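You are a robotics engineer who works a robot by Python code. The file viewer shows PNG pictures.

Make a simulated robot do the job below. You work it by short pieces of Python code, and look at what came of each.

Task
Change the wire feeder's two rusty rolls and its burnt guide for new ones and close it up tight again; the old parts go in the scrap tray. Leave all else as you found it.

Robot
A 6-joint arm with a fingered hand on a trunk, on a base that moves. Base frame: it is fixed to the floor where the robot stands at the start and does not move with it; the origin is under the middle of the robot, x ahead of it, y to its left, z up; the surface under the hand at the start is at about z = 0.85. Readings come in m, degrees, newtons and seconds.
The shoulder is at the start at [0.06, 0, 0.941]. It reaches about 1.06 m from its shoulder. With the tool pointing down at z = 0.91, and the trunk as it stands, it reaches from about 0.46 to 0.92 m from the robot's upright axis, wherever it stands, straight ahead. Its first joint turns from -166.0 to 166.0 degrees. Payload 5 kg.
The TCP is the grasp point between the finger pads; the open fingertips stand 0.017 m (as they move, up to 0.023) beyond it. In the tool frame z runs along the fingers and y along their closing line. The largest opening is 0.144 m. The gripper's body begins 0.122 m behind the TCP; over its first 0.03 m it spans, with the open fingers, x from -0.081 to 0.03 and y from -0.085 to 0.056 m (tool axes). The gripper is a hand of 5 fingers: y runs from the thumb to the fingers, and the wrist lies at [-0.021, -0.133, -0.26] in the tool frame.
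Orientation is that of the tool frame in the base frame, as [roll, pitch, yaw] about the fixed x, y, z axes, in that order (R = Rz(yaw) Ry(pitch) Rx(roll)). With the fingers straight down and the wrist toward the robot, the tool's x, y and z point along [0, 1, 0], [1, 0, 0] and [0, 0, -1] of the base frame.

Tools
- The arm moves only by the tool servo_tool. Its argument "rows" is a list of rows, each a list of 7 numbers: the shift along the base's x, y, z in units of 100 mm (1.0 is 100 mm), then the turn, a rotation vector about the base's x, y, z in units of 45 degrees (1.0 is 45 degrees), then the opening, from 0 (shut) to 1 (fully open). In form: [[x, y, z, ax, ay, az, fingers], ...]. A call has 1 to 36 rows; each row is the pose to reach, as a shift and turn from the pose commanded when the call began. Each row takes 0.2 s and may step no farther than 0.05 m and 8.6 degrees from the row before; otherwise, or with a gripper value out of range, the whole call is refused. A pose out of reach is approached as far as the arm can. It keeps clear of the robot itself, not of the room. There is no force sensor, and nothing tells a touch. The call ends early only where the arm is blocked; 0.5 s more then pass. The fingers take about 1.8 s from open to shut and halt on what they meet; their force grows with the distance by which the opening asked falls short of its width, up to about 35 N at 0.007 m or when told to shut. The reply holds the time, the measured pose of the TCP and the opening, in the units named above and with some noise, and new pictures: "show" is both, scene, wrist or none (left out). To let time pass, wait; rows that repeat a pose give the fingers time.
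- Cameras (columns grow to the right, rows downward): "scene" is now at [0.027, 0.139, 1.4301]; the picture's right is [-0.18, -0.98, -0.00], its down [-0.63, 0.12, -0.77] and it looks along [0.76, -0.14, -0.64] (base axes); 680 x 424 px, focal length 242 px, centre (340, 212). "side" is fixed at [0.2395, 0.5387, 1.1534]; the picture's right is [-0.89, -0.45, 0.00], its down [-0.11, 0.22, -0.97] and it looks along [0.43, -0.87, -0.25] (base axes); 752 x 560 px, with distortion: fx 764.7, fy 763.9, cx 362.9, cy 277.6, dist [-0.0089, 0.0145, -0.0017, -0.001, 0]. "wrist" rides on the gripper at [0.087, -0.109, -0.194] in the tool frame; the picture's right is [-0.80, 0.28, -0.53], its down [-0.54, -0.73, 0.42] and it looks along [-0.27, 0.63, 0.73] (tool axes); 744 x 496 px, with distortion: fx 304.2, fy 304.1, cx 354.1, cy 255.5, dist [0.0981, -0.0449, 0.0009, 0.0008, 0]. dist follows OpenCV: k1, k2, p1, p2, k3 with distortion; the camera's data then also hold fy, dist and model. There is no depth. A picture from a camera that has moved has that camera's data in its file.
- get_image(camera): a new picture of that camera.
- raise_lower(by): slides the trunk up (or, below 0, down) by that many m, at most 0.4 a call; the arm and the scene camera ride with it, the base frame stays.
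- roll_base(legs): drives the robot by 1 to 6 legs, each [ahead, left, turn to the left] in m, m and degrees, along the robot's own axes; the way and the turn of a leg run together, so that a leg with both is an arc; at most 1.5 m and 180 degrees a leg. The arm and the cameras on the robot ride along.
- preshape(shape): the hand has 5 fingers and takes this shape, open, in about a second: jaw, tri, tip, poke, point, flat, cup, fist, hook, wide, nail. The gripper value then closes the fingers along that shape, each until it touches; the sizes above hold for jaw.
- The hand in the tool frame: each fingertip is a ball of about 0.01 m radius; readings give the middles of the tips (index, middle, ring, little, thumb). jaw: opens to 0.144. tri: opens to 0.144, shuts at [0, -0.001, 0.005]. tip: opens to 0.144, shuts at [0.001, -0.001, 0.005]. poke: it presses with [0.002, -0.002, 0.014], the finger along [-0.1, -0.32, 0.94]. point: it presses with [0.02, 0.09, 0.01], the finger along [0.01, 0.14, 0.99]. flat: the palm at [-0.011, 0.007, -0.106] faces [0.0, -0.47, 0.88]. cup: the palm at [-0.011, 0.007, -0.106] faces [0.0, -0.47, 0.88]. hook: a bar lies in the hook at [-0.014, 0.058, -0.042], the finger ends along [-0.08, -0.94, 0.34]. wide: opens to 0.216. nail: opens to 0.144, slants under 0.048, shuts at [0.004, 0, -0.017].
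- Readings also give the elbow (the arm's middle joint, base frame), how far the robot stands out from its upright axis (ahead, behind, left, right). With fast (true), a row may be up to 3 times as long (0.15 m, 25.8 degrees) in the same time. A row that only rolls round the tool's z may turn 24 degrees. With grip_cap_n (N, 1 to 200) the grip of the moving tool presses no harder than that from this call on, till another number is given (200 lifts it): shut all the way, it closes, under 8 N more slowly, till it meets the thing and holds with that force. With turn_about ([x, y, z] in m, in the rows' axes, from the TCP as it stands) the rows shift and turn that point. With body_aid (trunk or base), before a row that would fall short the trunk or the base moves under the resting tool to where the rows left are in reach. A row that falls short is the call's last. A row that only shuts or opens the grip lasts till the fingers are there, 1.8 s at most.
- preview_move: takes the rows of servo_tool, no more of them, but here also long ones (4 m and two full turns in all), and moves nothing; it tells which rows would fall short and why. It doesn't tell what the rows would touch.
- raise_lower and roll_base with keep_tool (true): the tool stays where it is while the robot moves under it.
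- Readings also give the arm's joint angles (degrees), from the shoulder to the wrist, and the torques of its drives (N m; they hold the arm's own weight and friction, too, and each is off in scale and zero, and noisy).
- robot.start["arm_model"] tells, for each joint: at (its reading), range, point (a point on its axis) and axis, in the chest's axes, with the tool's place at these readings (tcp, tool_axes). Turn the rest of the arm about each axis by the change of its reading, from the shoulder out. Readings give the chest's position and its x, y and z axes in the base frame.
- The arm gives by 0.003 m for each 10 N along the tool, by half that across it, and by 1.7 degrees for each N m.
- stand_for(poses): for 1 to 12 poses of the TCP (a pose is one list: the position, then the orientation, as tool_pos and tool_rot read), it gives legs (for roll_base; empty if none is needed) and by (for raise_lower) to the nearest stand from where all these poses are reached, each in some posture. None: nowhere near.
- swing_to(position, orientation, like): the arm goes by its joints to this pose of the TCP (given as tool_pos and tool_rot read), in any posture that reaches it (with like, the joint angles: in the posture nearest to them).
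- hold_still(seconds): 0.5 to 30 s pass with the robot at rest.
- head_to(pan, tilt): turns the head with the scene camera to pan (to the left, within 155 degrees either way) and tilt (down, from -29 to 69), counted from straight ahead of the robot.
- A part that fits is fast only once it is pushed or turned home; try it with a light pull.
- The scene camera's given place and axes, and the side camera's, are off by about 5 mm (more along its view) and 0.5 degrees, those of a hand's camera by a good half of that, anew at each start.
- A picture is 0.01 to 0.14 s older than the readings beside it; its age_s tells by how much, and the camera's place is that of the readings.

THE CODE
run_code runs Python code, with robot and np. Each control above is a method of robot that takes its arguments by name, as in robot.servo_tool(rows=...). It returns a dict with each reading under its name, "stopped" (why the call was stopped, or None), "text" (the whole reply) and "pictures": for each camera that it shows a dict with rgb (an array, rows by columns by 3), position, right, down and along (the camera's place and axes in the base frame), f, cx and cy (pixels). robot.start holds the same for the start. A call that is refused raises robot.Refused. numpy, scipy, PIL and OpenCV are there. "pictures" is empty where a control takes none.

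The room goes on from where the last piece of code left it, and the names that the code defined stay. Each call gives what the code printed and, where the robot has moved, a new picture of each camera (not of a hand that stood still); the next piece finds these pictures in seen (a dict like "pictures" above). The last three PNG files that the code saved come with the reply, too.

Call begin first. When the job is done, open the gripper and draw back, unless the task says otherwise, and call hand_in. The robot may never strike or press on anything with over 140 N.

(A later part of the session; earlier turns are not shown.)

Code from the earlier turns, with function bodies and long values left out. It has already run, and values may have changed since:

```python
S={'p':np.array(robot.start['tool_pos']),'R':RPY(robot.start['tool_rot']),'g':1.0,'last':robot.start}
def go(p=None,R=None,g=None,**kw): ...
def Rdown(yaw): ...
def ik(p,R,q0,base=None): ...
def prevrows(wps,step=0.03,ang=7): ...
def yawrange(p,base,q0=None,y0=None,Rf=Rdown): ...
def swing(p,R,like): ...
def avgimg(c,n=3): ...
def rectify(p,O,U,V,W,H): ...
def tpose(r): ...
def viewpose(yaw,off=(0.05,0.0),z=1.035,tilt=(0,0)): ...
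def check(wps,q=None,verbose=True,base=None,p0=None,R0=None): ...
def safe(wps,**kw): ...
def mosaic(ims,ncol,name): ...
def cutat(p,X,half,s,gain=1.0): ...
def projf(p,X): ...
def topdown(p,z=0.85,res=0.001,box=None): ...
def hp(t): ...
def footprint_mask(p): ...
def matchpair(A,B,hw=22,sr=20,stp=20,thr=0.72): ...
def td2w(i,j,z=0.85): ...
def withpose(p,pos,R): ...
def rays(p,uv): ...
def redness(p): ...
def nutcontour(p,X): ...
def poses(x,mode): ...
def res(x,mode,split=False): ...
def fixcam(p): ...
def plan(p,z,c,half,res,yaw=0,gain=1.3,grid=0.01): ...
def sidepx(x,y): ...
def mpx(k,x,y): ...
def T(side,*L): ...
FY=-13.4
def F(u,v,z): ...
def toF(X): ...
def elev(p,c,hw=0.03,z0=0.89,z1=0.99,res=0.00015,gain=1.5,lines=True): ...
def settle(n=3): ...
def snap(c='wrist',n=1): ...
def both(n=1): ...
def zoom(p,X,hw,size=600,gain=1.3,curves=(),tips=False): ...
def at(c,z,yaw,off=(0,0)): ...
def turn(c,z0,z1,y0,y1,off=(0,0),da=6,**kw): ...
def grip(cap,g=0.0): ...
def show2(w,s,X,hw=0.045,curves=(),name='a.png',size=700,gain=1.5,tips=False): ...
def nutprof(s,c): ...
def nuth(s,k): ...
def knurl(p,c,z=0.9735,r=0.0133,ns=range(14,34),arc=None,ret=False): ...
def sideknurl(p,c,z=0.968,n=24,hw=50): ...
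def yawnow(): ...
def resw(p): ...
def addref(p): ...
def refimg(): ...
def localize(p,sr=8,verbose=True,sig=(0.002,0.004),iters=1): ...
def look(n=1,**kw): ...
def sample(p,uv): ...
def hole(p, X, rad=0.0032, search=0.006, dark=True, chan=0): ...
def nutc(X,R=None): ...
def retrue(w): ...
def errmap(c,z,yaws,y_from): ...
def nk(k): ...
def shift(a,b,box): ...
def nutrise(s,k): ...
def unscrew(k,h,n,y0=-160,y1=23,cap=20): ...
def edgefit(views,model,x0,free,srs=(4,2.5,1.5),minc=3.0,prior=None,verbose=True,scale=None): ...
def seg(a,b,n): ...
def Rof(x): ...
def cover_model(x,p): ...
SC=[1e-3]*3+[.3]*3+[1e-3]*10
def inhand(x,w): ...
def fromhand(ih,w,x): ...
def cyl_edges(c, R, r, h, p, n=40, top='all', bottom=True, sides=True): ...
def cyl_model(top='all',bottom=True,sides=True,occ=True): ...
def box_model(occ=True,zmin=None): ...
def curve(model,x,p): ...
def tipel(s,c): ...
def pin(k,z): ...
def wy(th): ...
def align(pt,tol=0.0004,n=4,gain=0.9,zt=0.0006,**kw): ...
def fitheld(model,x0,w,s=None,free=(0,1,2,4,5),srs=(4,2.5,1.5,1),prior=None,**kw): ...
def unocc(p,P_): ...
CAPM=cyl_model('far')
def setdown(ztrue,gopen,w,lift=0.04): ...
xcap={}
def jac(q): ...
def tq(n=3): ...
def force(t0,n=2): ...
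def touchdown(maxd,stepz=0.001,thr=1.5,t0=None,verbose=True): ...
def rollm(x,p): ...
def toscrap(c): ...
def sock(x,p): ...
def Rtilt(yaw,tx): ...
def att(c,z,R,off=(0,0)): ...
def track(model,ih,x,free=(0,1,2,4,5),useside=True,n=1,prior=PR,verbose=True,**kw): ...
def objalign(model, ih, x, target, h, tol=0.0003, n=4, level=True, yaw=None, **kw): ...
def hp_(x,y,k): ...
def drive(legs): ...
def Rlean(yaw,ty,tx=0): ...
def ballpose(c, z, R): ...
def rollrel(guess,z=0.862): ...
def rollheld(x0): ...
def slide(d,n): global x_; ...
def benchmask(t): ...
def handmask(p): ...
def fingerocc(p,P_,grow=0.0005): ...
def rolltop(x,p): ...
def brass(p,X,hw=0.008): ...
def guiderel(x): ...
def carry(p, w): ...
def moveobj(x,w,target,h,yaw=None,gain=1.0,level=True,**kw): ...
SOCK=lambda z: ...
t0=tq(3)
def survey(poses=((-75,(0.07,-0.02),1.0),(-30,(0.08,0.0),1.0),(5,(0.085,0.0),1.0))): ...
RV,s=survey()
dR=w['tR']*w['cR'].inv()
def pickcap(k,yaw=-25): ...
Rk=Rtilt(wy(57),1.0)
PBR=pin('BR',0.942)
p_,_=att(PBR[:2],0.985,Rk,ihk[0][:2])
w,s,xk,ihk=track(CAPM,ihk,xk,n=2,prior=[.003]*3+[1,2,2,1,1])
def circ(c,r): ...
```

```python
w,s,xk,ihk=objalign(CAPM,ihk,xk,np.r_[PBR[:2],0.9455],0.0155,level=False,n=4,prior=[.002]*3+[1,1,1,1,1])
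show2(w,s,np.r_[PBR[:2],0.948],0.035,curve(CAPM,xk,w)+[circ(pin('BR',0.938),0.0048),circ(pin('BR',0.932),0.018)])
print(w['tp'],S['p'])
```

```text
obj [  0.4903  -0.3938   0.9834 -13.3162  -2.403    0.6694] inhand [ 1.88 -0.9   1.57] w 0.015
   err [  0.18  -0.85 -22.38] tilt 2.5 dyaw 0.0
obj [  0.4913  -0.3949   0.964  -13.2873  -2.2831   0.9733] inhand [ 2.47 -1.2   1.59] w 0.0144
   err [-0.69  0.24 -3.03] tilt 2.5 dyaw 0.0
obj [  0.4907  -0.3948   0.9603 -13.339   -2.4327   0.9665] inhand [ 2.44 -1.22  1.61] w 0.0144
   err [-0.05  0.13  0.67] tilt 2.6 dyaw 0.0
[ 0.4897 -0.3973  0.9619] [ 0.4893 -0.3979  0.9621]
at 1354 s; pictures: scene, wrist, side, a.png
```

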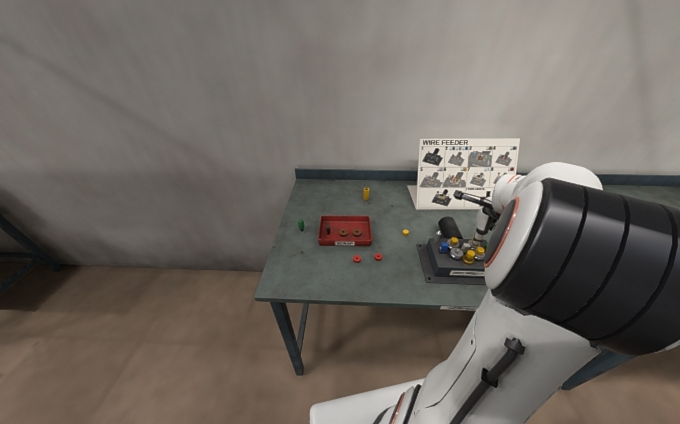

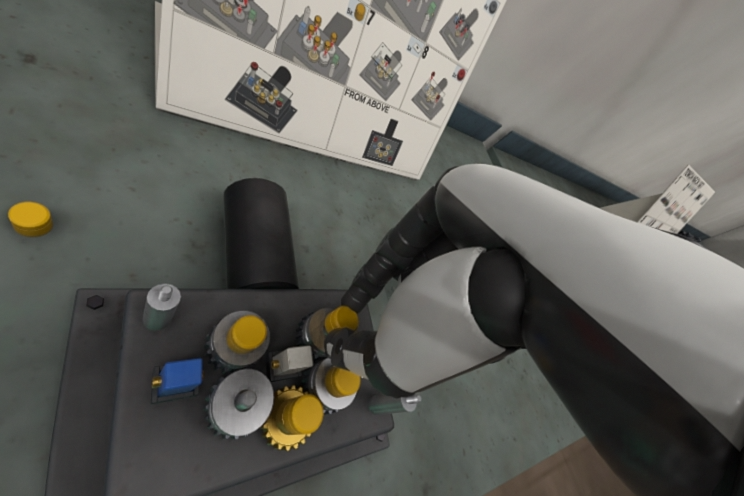

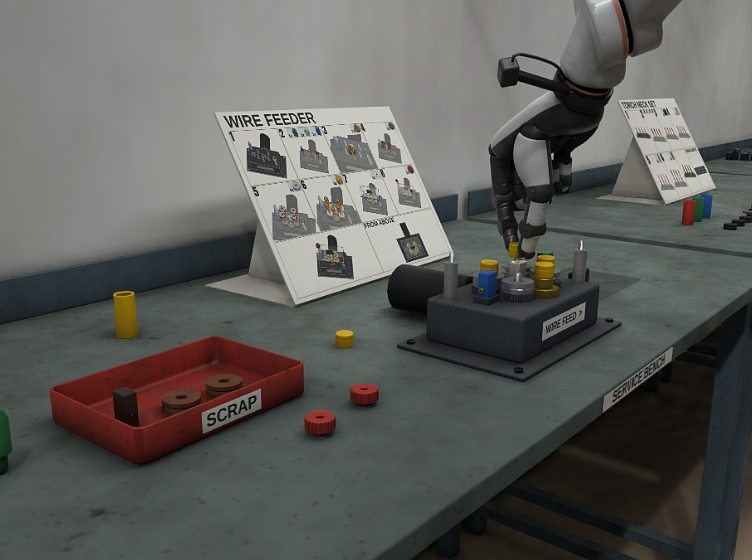

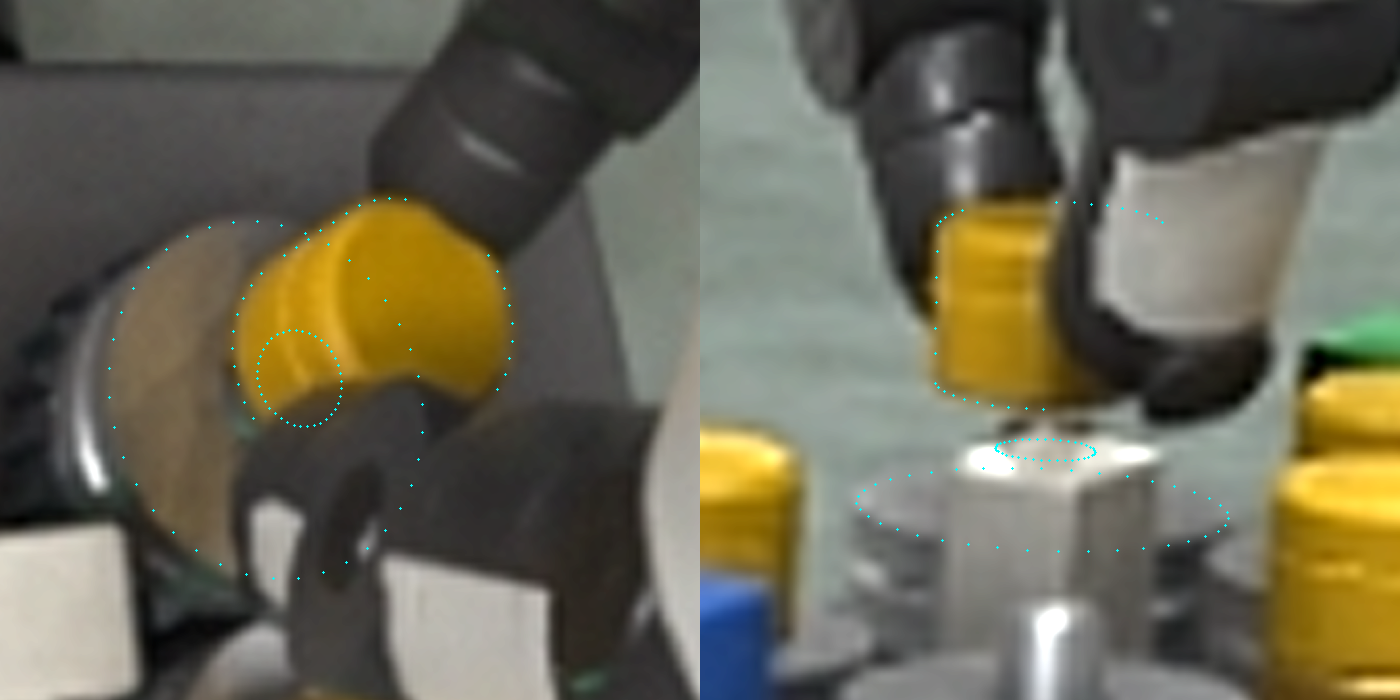

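```python
t0=tq(3);d,f=touchdown(0.013,0.001,4.0,t0)
w,s,xk,ihk=track(CAPM,ihk,xk,n=2,prior=[.002]*3+[1,1,1,1,1])
show2(w,s,np.r_[PBR[:2],0.944],0.035,curve(CAPM,xk,w)+[circ(pin('BR',0.932),0.018)])
print(w['tp'],S['p'])
```

```text
[(1.0, [-0.1, 0.1, 0.3]), (2.0, [0.6, -0.2, -0.4]), (3.0, [-0.0, 0.2, 0.3]), (4.0, [0.6, -0.3, -0.7]), (5.0, [0.3, -0.0, -0.2]), (6.0, [0.1, -0.0, -0.1]), (7.0, [-1.0, 1.7, -0.1]), (8.0, [-1.3, 1.1, 0.2]), (9.0, [-2.2, 2.0, 1.6]), (10.0, [-2.0, 1.6, 0.7]), (11.0, [-2.0, 1.7, 1.3]), (12.0, [-1.8, 1.6, 1.2]), (13.0, [-1.5, 1.7, 1.5])]
obj [  0.4903  -0.3943   0.9471 -13.3103 -11.0493  -0.4803] inhand [ 2.66 -1.57  2.83] w 0.0142
[ 0.4895 -0.3973  0.9499] [ 0.4893 -0.3979  0.9491]
at 1371 s; pictures: scene, wrist, side, a.png
```

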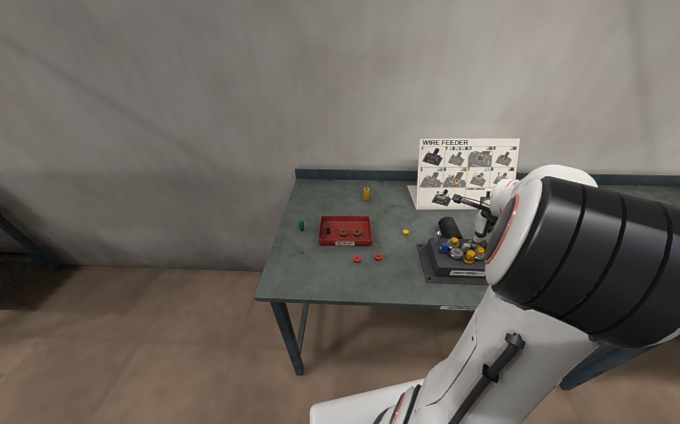

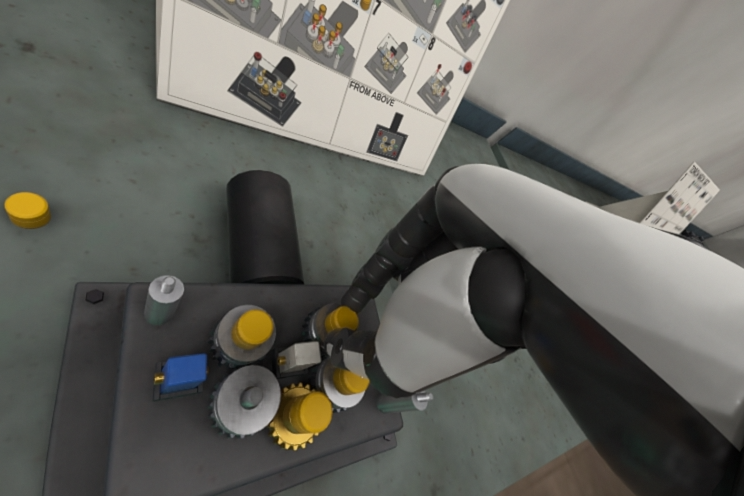

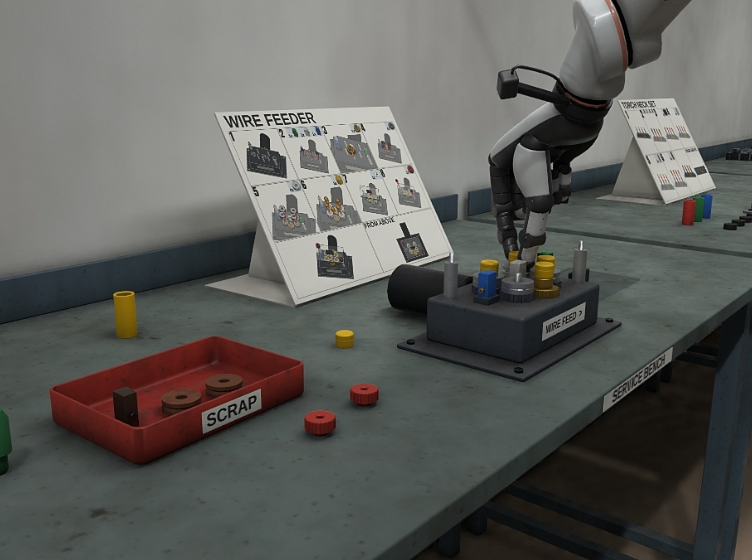

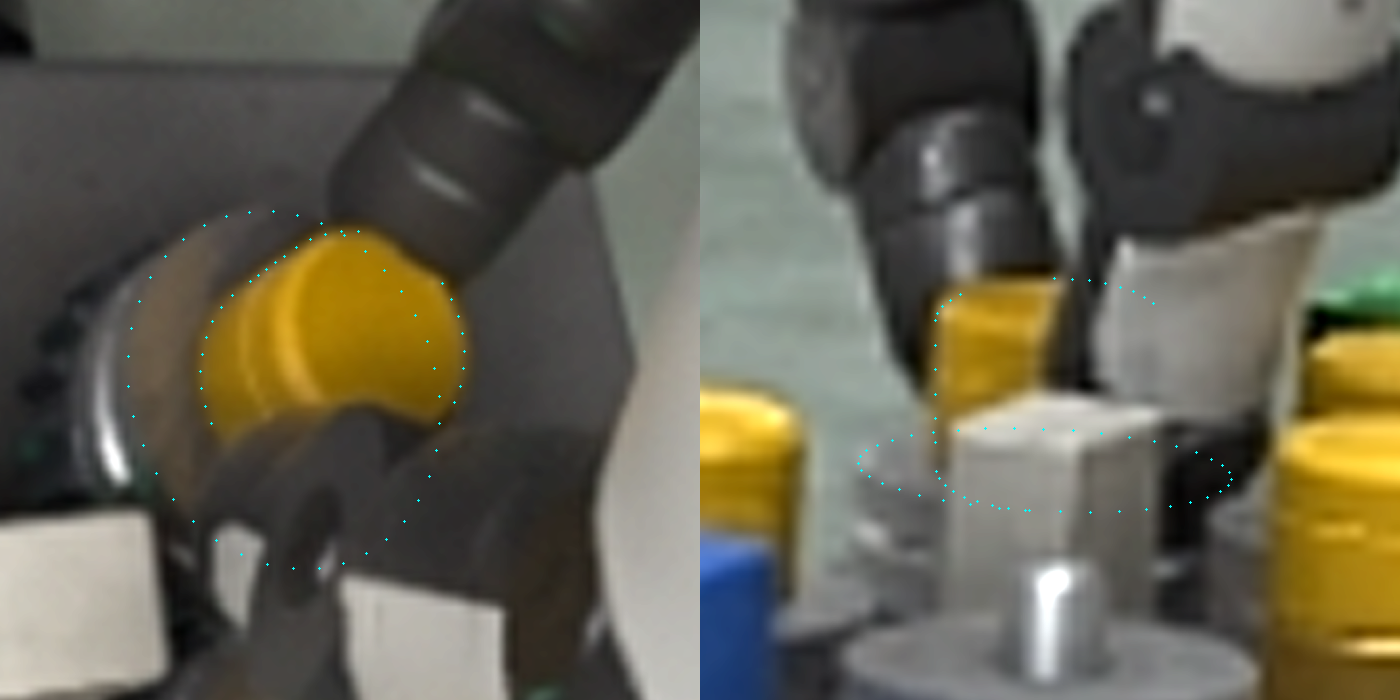

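```python
d,f=touchdown(0.005,0.0007,9.0,t0)
w,s=look(2);print(w['tp'],S['p'])
xk=edgefit([w],CAPM,np.r_[PBR[:2],0.948,0,0,0,0.011,0.0155],[0,1,2],scale=SC,srs=(3,1.5,1),prior=[.0003,.0003,.003,1,1,1,1,1]);print(xk[:3])
show2(w,s,np.r_[PBR[:2],0.944],0.035,curve(CAPM,xk,w)+[circ(pin('BR',0.932),0.018)])
```

```text
[(0.7, [-2.3, 0.2, 2.9]), (1.4, [-2.2, 1.4, 4.9]), (2.1, [-2.8, 0.6, 5.4]), (2.8, [-2.8, 2.4, 7.3]), (3.5, [-2.9, 1.3, 7.0]), (4.2, [-2.9, 2.6, 9.0]), (4.9, [-2.9, 2.7, 9.0]), (5.6, [-4.0, 1.4, 10.5])]
loc n=112 res=0.10px true-read [ 0.4  0.4 -0.7] true-cmd [0.6 0.6 5.4] [-0.17 -0.21  0.3 ]
[ 0.4899 -0.3973  0.9489] [ 0.4893 -0.3979  0.9435]
edgefit n=27 med=0.10px inl=0.96
[ 0.4908 -0.3993  0.9423]
at 1379 s; pictures: scene, wrist, side, a.png
```

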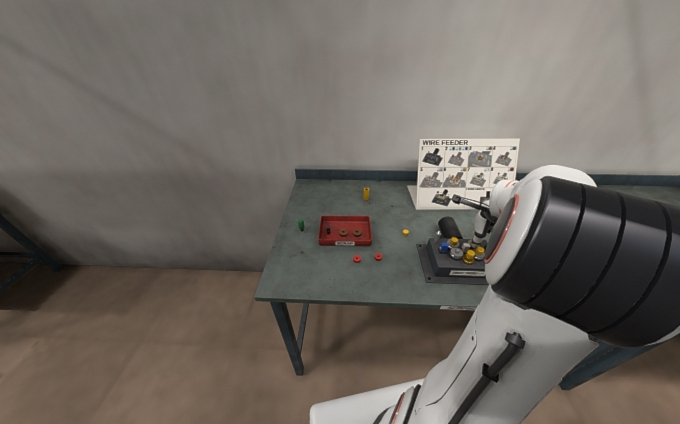

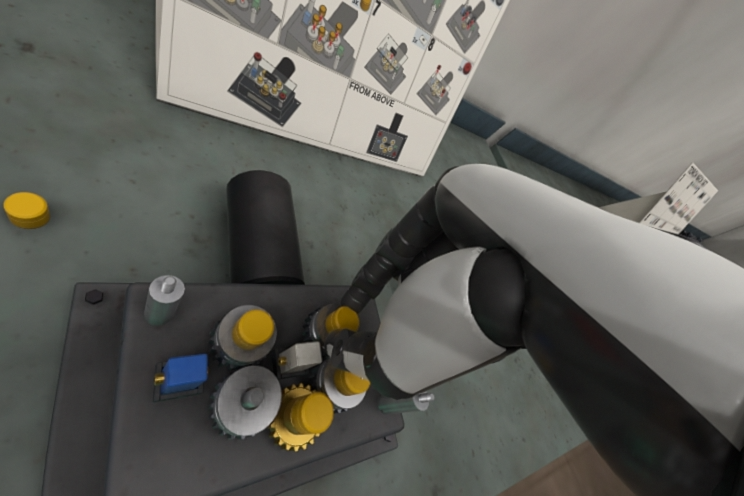

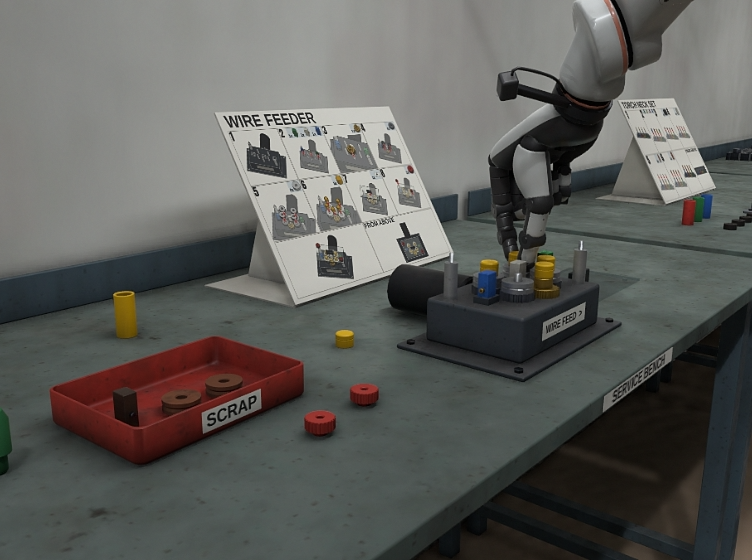

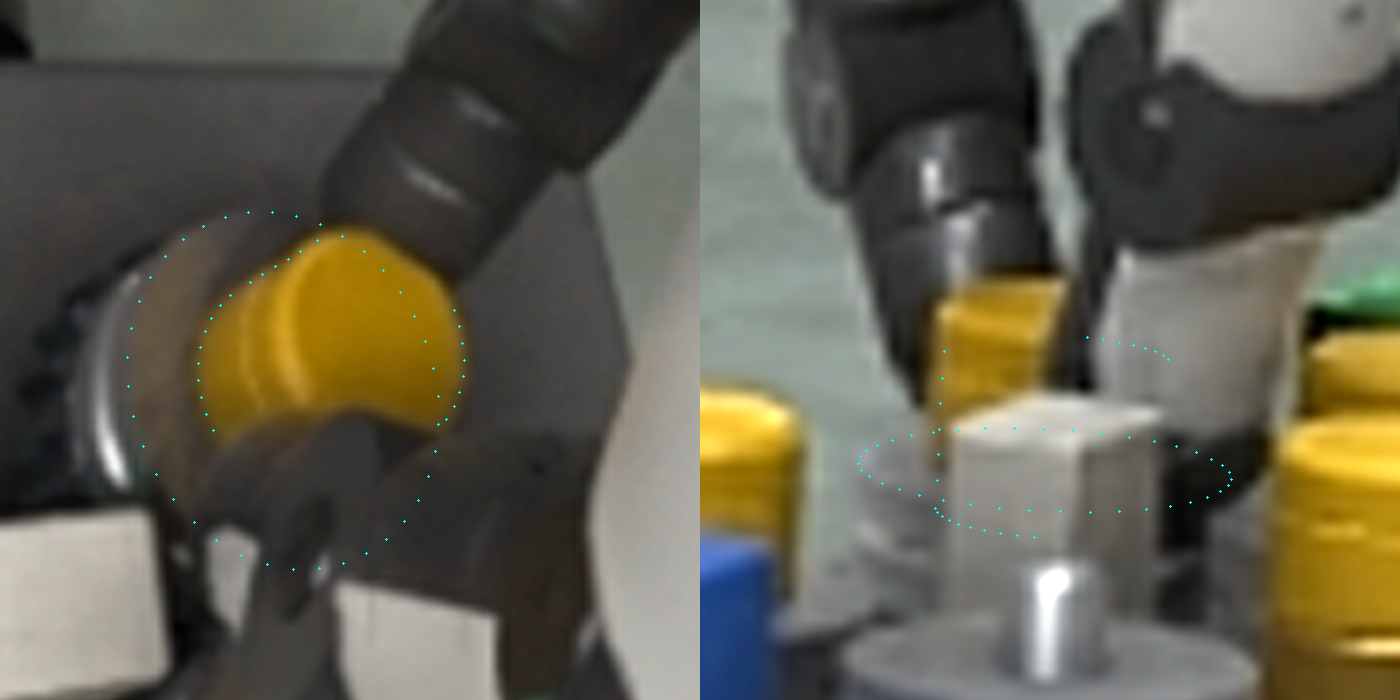

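```python
go(S['p']+[0,0,0.0055],step=0.002,quiet=True);print(force(t0))
log=[]
for i in range(4):
    go(S['p']+[0,0,0.0007],quiet=True);f=force(t0);log.append(f.tolist())
    if f[2]<-3:break
print(log)
w,s=look(2);print(w['tp'],S['p'])
xk=np.r_[PBR[:2],0.948,0,0,0,0.011,0.0155]
show2(w,s,np.r_[PBR[:2],0.944],0.035,curve(CAPM,xk,w)+[circ(pin('BR',0.932),0.018)])
```

```text
[-3.3  0.6  3.2]
[[-2.3, 1.2, 2.0], [-2.1, 1.3, 2.3], [-2.2, -0.9, -0.8], [-2.2, 0.6, -2.8]]
loc n=111 res=0.09px true-read [ 0.8  1.1 -0.7] true-cmd [ 0.2  1.1 -1.4] [-0.04 -0.07  0.31]
[ 0.4895 -0.3968  0.9504] [ 0.4893 -0.3979  0.9518]
at 1385 s; pictures: scene, wrist, side, a.png
```

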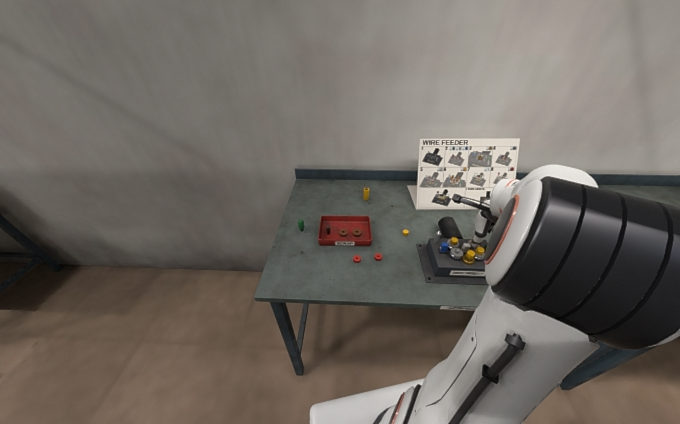

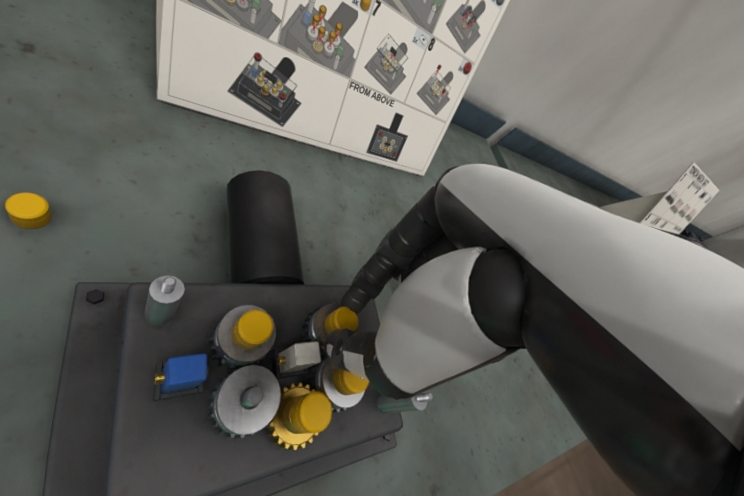

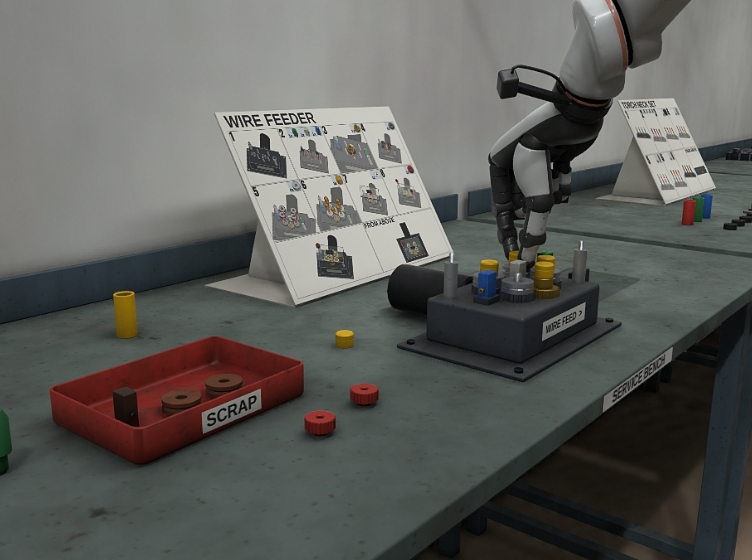

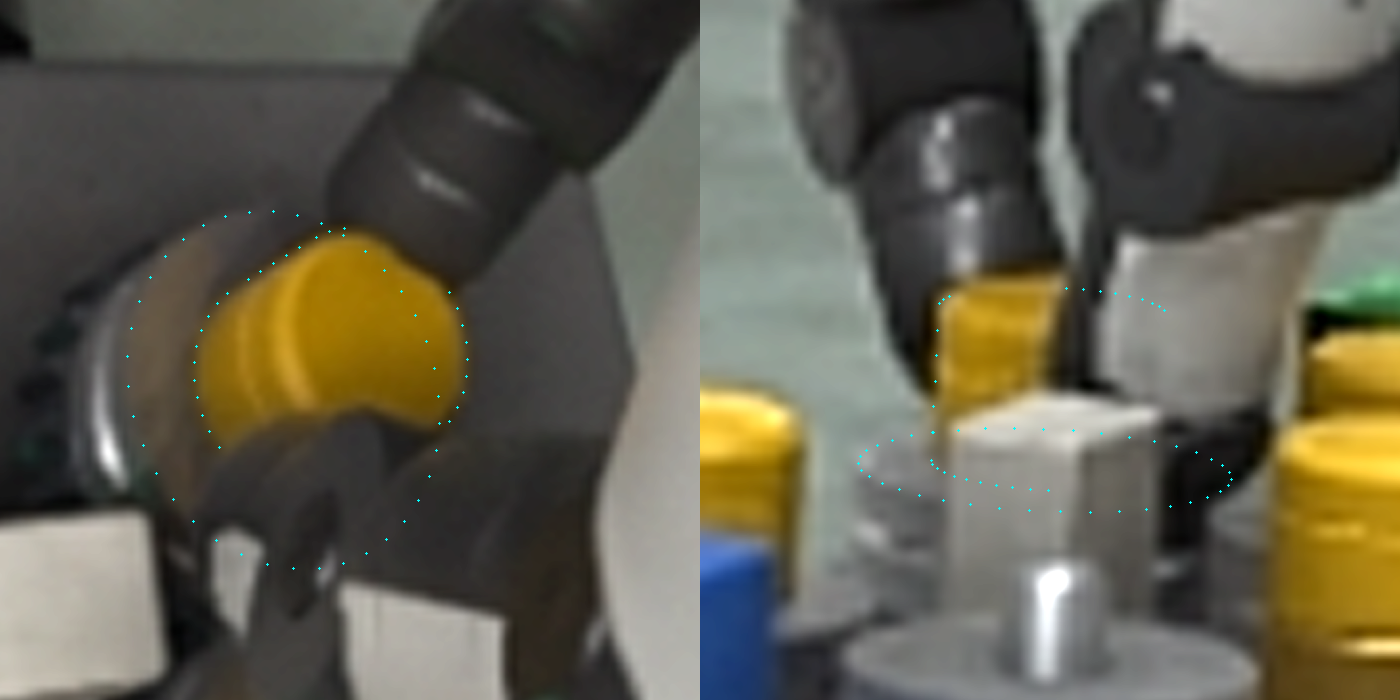

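```python
go(S['p']-[0,0,0.002],quiet=True);settle(2);go(g=0.18,quiet=True);settle(3)
go(S['p']+[0,0,0.03],step=0.006,quiet=True)
w,s=look(3)
cv=[]
for k in ['BR','BL','FR','D']:
    x_=np.r_[pin(k,0.948),0,0,0,0.011,0.0155];cv+=curve(CAPM,x_,s)
mosaic([zoom(s,F(0,0,0.94),0.06,1000,1.5,cv)],1,'b.png')
print(xcap['FL'])
w,s,xk=pickcap('FL');ihk=inhand(xk,w)
show2(w,s,xk[:3],0.04,curve(CAPM,xk,w))
```

```text
loc n=131 res=0.07px true-read [ 0.4  0.5 -0.1] true-cmd [ 1.1  1.2 -0. ] [-0.04 -0.05  0.31]
[ 0.6517 -0.2323  0.8657  7.7452  0.      0.      0.011   0.0155]
loc n=181 res=0.07px true-read [-1.5  1.9 -0.2] true-cmd [ 0.2  2.9 -0.1] [ 0.12 -0.14 -0.19]
edgefit n=36 med=0.27px inl=0.89
[ 0.6516 -0.2323  0.8657]
align err [0.1  0.32 0.56]
[(1.0, [-0.0, -0.1, 0.2]), (2.0, [0.1, -0.1, -0.1]), (3.0, [-0.1, -0.2, 0.3]), (4.0, [0.2, 0.1, 2.1])]
loc n=140 res=0.08px true-read [-0.5  1.9 -0. ] true-cmd [-0.   2.4  0.4] [ 0.17 -0.1  -0.18]
[ 0.6521 -0.2341  0.8675]
grip w 0.0136 tips [0.0017, 0.0162, 0.0061] [-0.0122, -0.0034, -0.0828] [-0.0019, -0.0194, 0.0035]
loc n=152 res=0.07px true-read [-1.2  2.7 -1. ] true-cmd [ 0.2  2.4 -0.6] [ 0.1  -0.14 -0.2 ]
edgefit n=58 med=0.15px inl=0.93
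[ 0.652  -0.2318  0.8732  7.7452 -0.4937  0.4727] [ 0.0019 -0.0013  0.0013]
at 1407 s; pictures: scene, wrist, side, b.png, a.png
```

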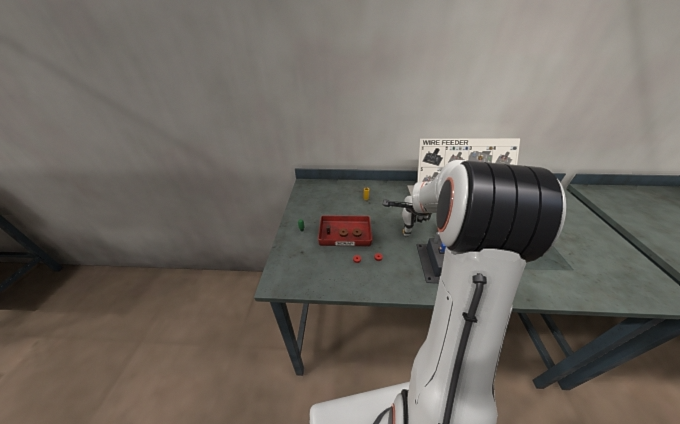

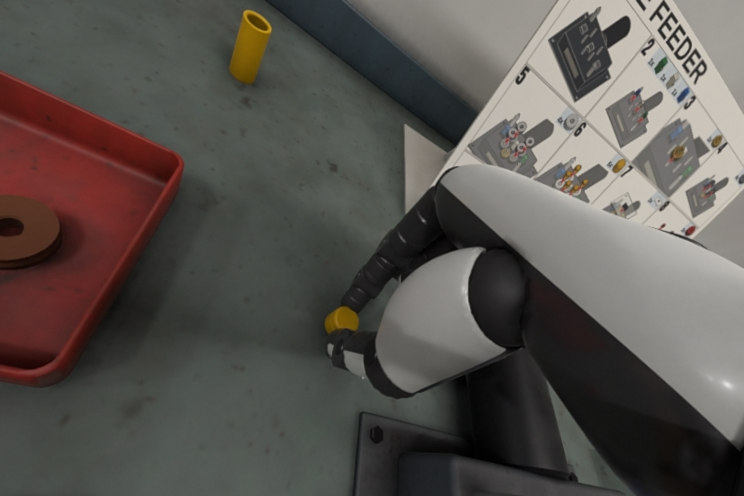

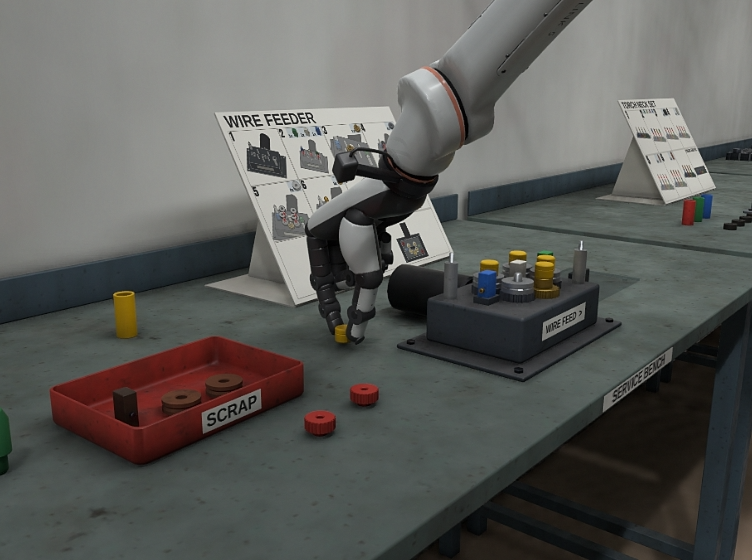

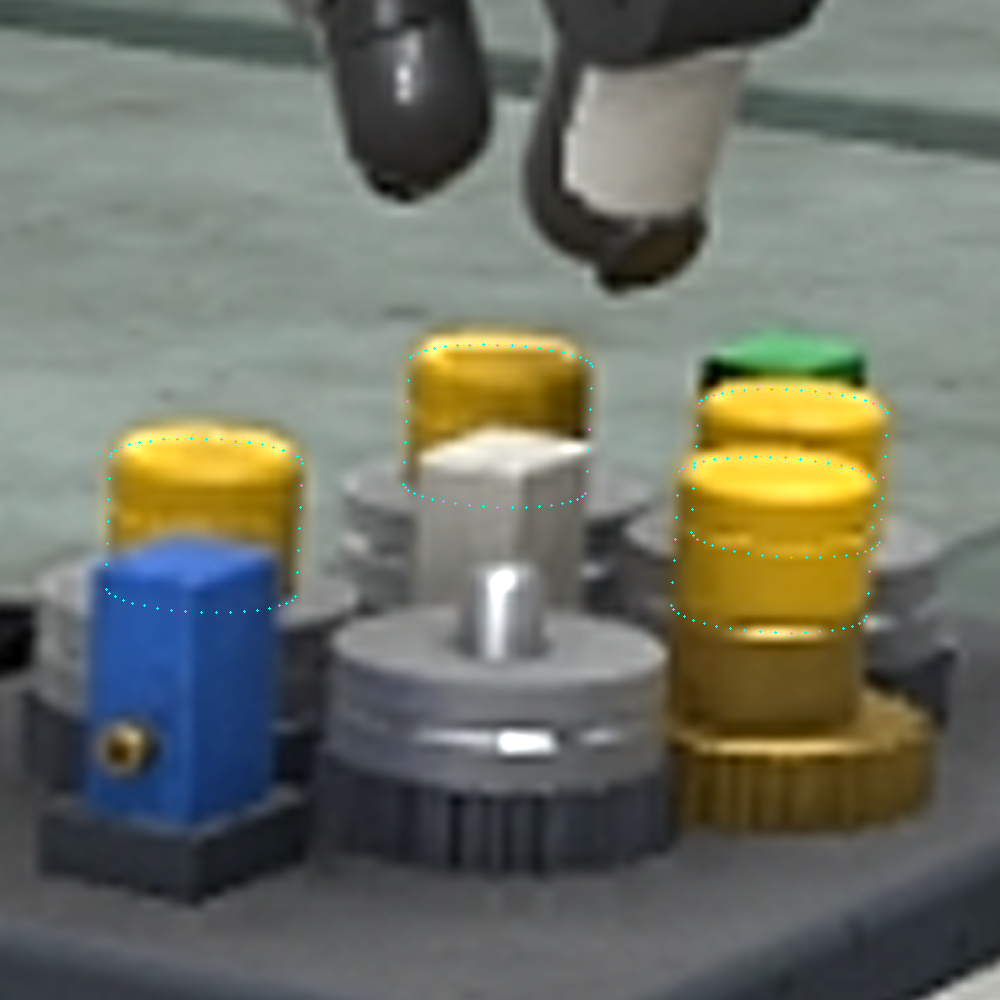

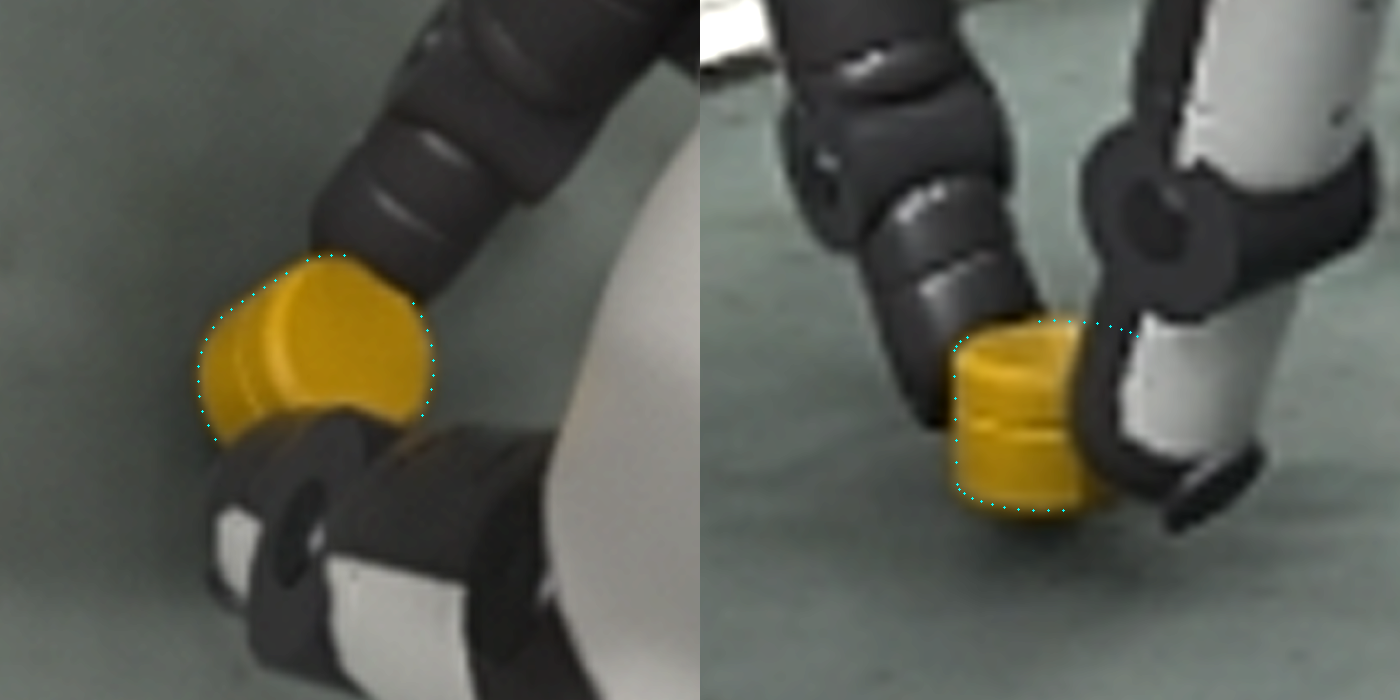

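```python
PFL=pin('FL',0.942)
p_,_=att(PFL[:2],0.985,Rk,ihk[0][:2])
safe([(np.r_[S['p'][:2],0.90],None,None)],step=0.01,quiet=True)
safe([(np.r_[S['p'][:2],1.02],None,None),(p_+[0,0,0.035],Rk,None),(p_,Rk,None)],quiet=True)
w,s,xk,ihk=objalign(CAPM,ihk,xk,np.r_[PFL[:2],0.955],0.0155,level=False,n=3,prior=[.002]*3+[1,.3,.3,1,1])
show2(w,s,np.r_[PFL[:2],0.948],0.035,curve(CAPM,xk,w)+[circ(pin('FL',0.938),0.0048),circ(pin('FL',0.932),0.018)],name='b.png')
w,s,xk,ihk=objalign(CAPM,ihk,xk,np.r_[PFL[:2],0.9455],0.0155,level=False,n=3,prior=[.002]*3+[1,.3,.3,1,1])
show2(w,s,np.r_[PFL[:2],0.948],0.035,curve(CAPM,xk,w)+[circ(pin('FL',0.938),0.0048),circ(pin('FL',0.932),0.018)])
print(w['tp'],S['p'])
```

```text
obj [  0.4686  -0.3197   0.9833 -13.4429  -0.3007   0.6838] inhand [ 1.94 -0.89  1.96] w 0.0135
   err [ -0.37   0.1  -12.84] tilt 0.7 dyaw 0.0
obj [  0.4691  -0.3203   0.9708 -13.4112  -0.264    0.7288] inhand [ 2.05 -0.28  2.01] w 0.0135
   err [-0.88  0.7  -0.32] tilt 0.8 dyaw 0.0
obj [  0.4675  -0.3182   0.9715 -13.4187  -0.2694   0.6613] inhand [ 2.34 -1.51  1.17] w 0.0135
   err [ 0.79 -1.33 -1.04] tilt 0.7 dyaw 0.0
obj [  0.4675  -0.3183   0.9716 -13.4148  -0.2677   0.6256] inhand [ 2.37 -1.55  1.15] w 0.0135
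   err [  0.69  -1.33 -10.61] tilt 0.7 dyaw 0.0
obj [  0.4681  -0.3197   0.9622 -13.4147  -0.2537   0.6324] inhand [ 2.43 -1.61  1.04] w 0.0135
   err [ 0.19  0.12 -1.23] tilt 0.7 dyaw 0.0
obj [  0.4688  -0.319    0.9607 -13.4115  -0.2497   0.7247] inhand [ 2.44 -1.51  1.05] w 0.0135
   err [-0.55 -0.57  0.27] tilt 0.8 dyaw 0.0
[ 0.4681 -0.3218  0.9618] [ 0.4672 -0.3223  0.9625]
at 1418 s; pictures: scene, wrist, side, b.png, a.png
```

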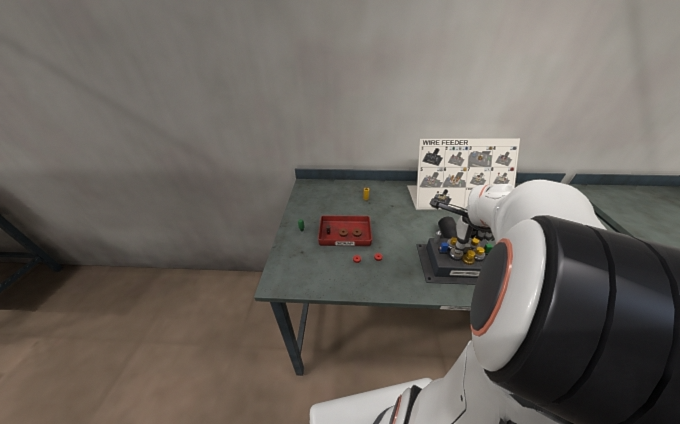

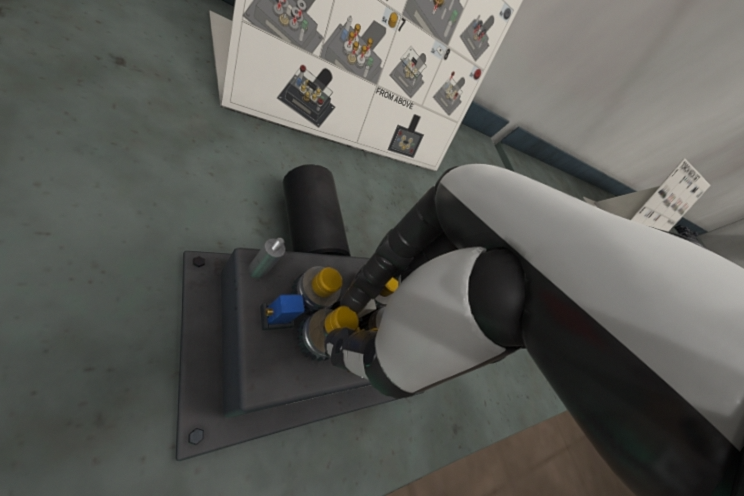

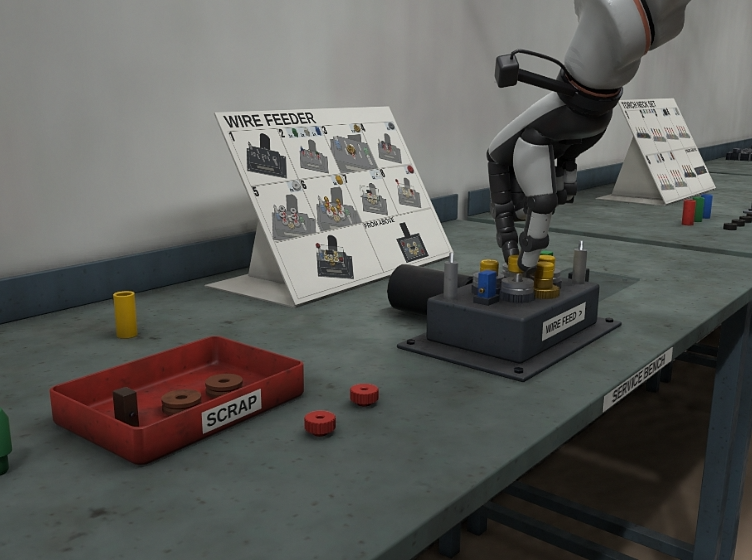

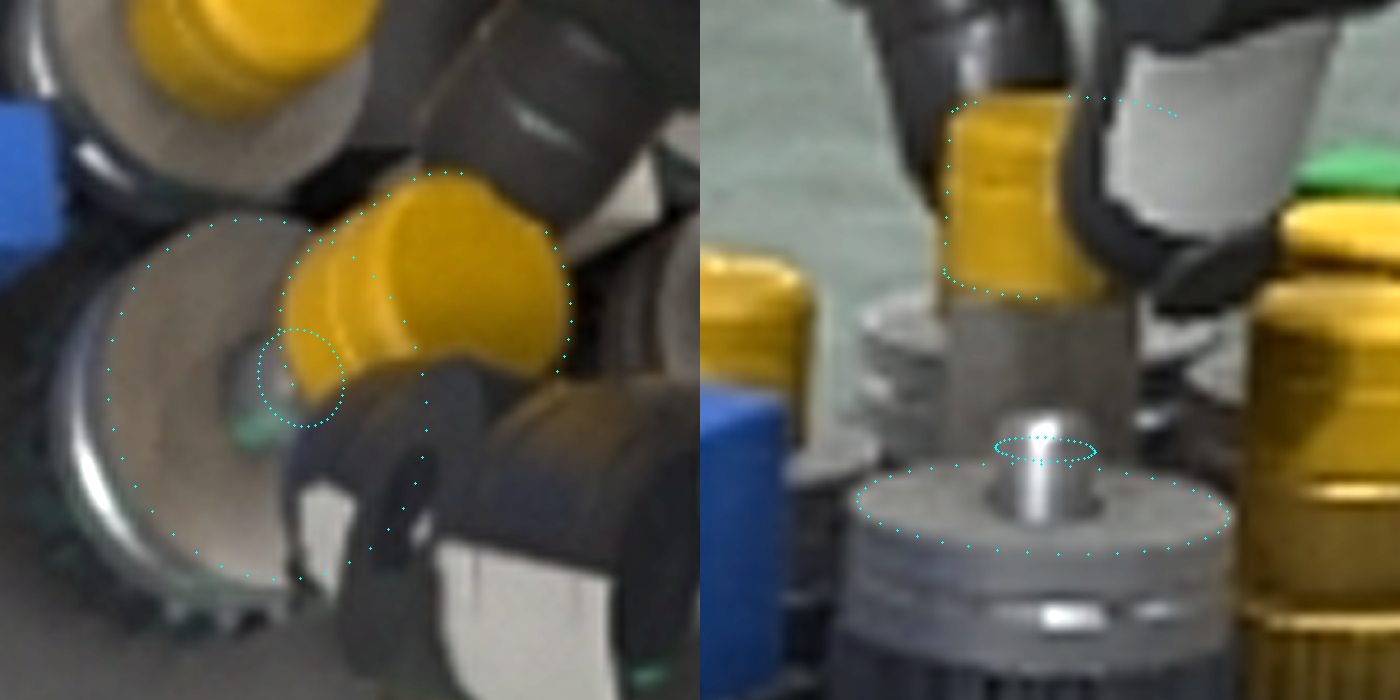

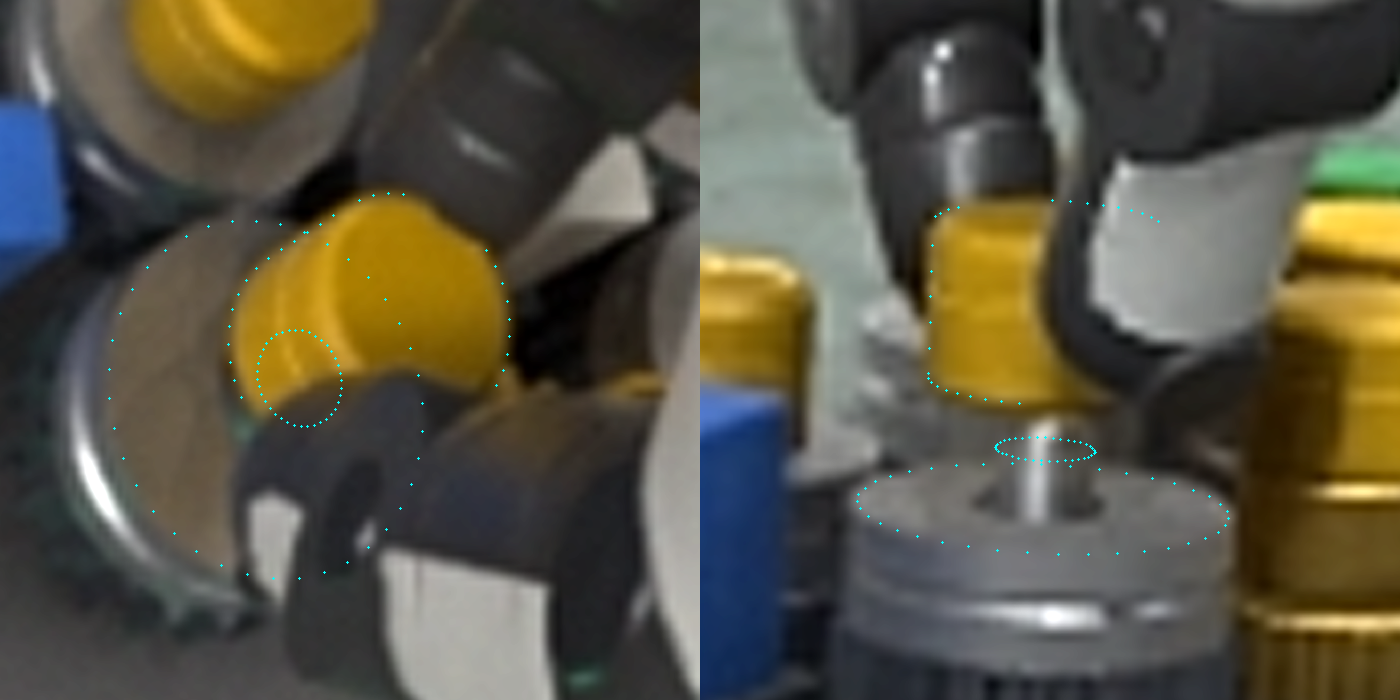

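```python
go(S['p']+[-0.0004,-0.0003,0],quiet=True)
t0=tq(3);d,f=touchdown(0.013,0.001,4.0,t0)
w,s=look(2);print(w['tp'],S['p'])
xk=np.r_[PFL[:2],0.948,0,0,0,0.011,0.0155]
show2(w,s,np.r_[PFL[:2],0.944],0.035,curve(CAPM,xk,w)+[circ(pin('FL',0.932),0.018)])
```

```text
[(1.0, [-0.5, 0.0, 0.6]), (2.0, [0.2, -0.2, -0.3]), (3.0, [0.1, -0.1, -0.0]), (4.0, [0.3, -0.4, -0.7]), (5.0, [0.2, -0.4, -0.4]), (6.0, [-0.0, -0.2, 0.1]), (7.0, [-0.1, 0.1, 0.2]), (8.0, [-0.4, 0.6, 0.2]), (9.0, [-0.7, 0.8, 0.4]), (10.0, [-0.9, 0.6, 0.2]), (11.0, [0.0, 0.6, 0.6]), (12.0, [-0.1, 0.5, -0.3]), (13.0, [-0.2, 0.8, 1.6])]
loc n=137 res=0.13px true-read [-0.9  0.4 -0.3] true-cmd [0.5 0.4 0. ] [ 0.   -0.14  0.04]
[ 0.4674 -0.3222  0.9495] [ 0.4668 -0.3226  0.9495]
at 1435 s; pictures: scene, wrist, side, a.png
```

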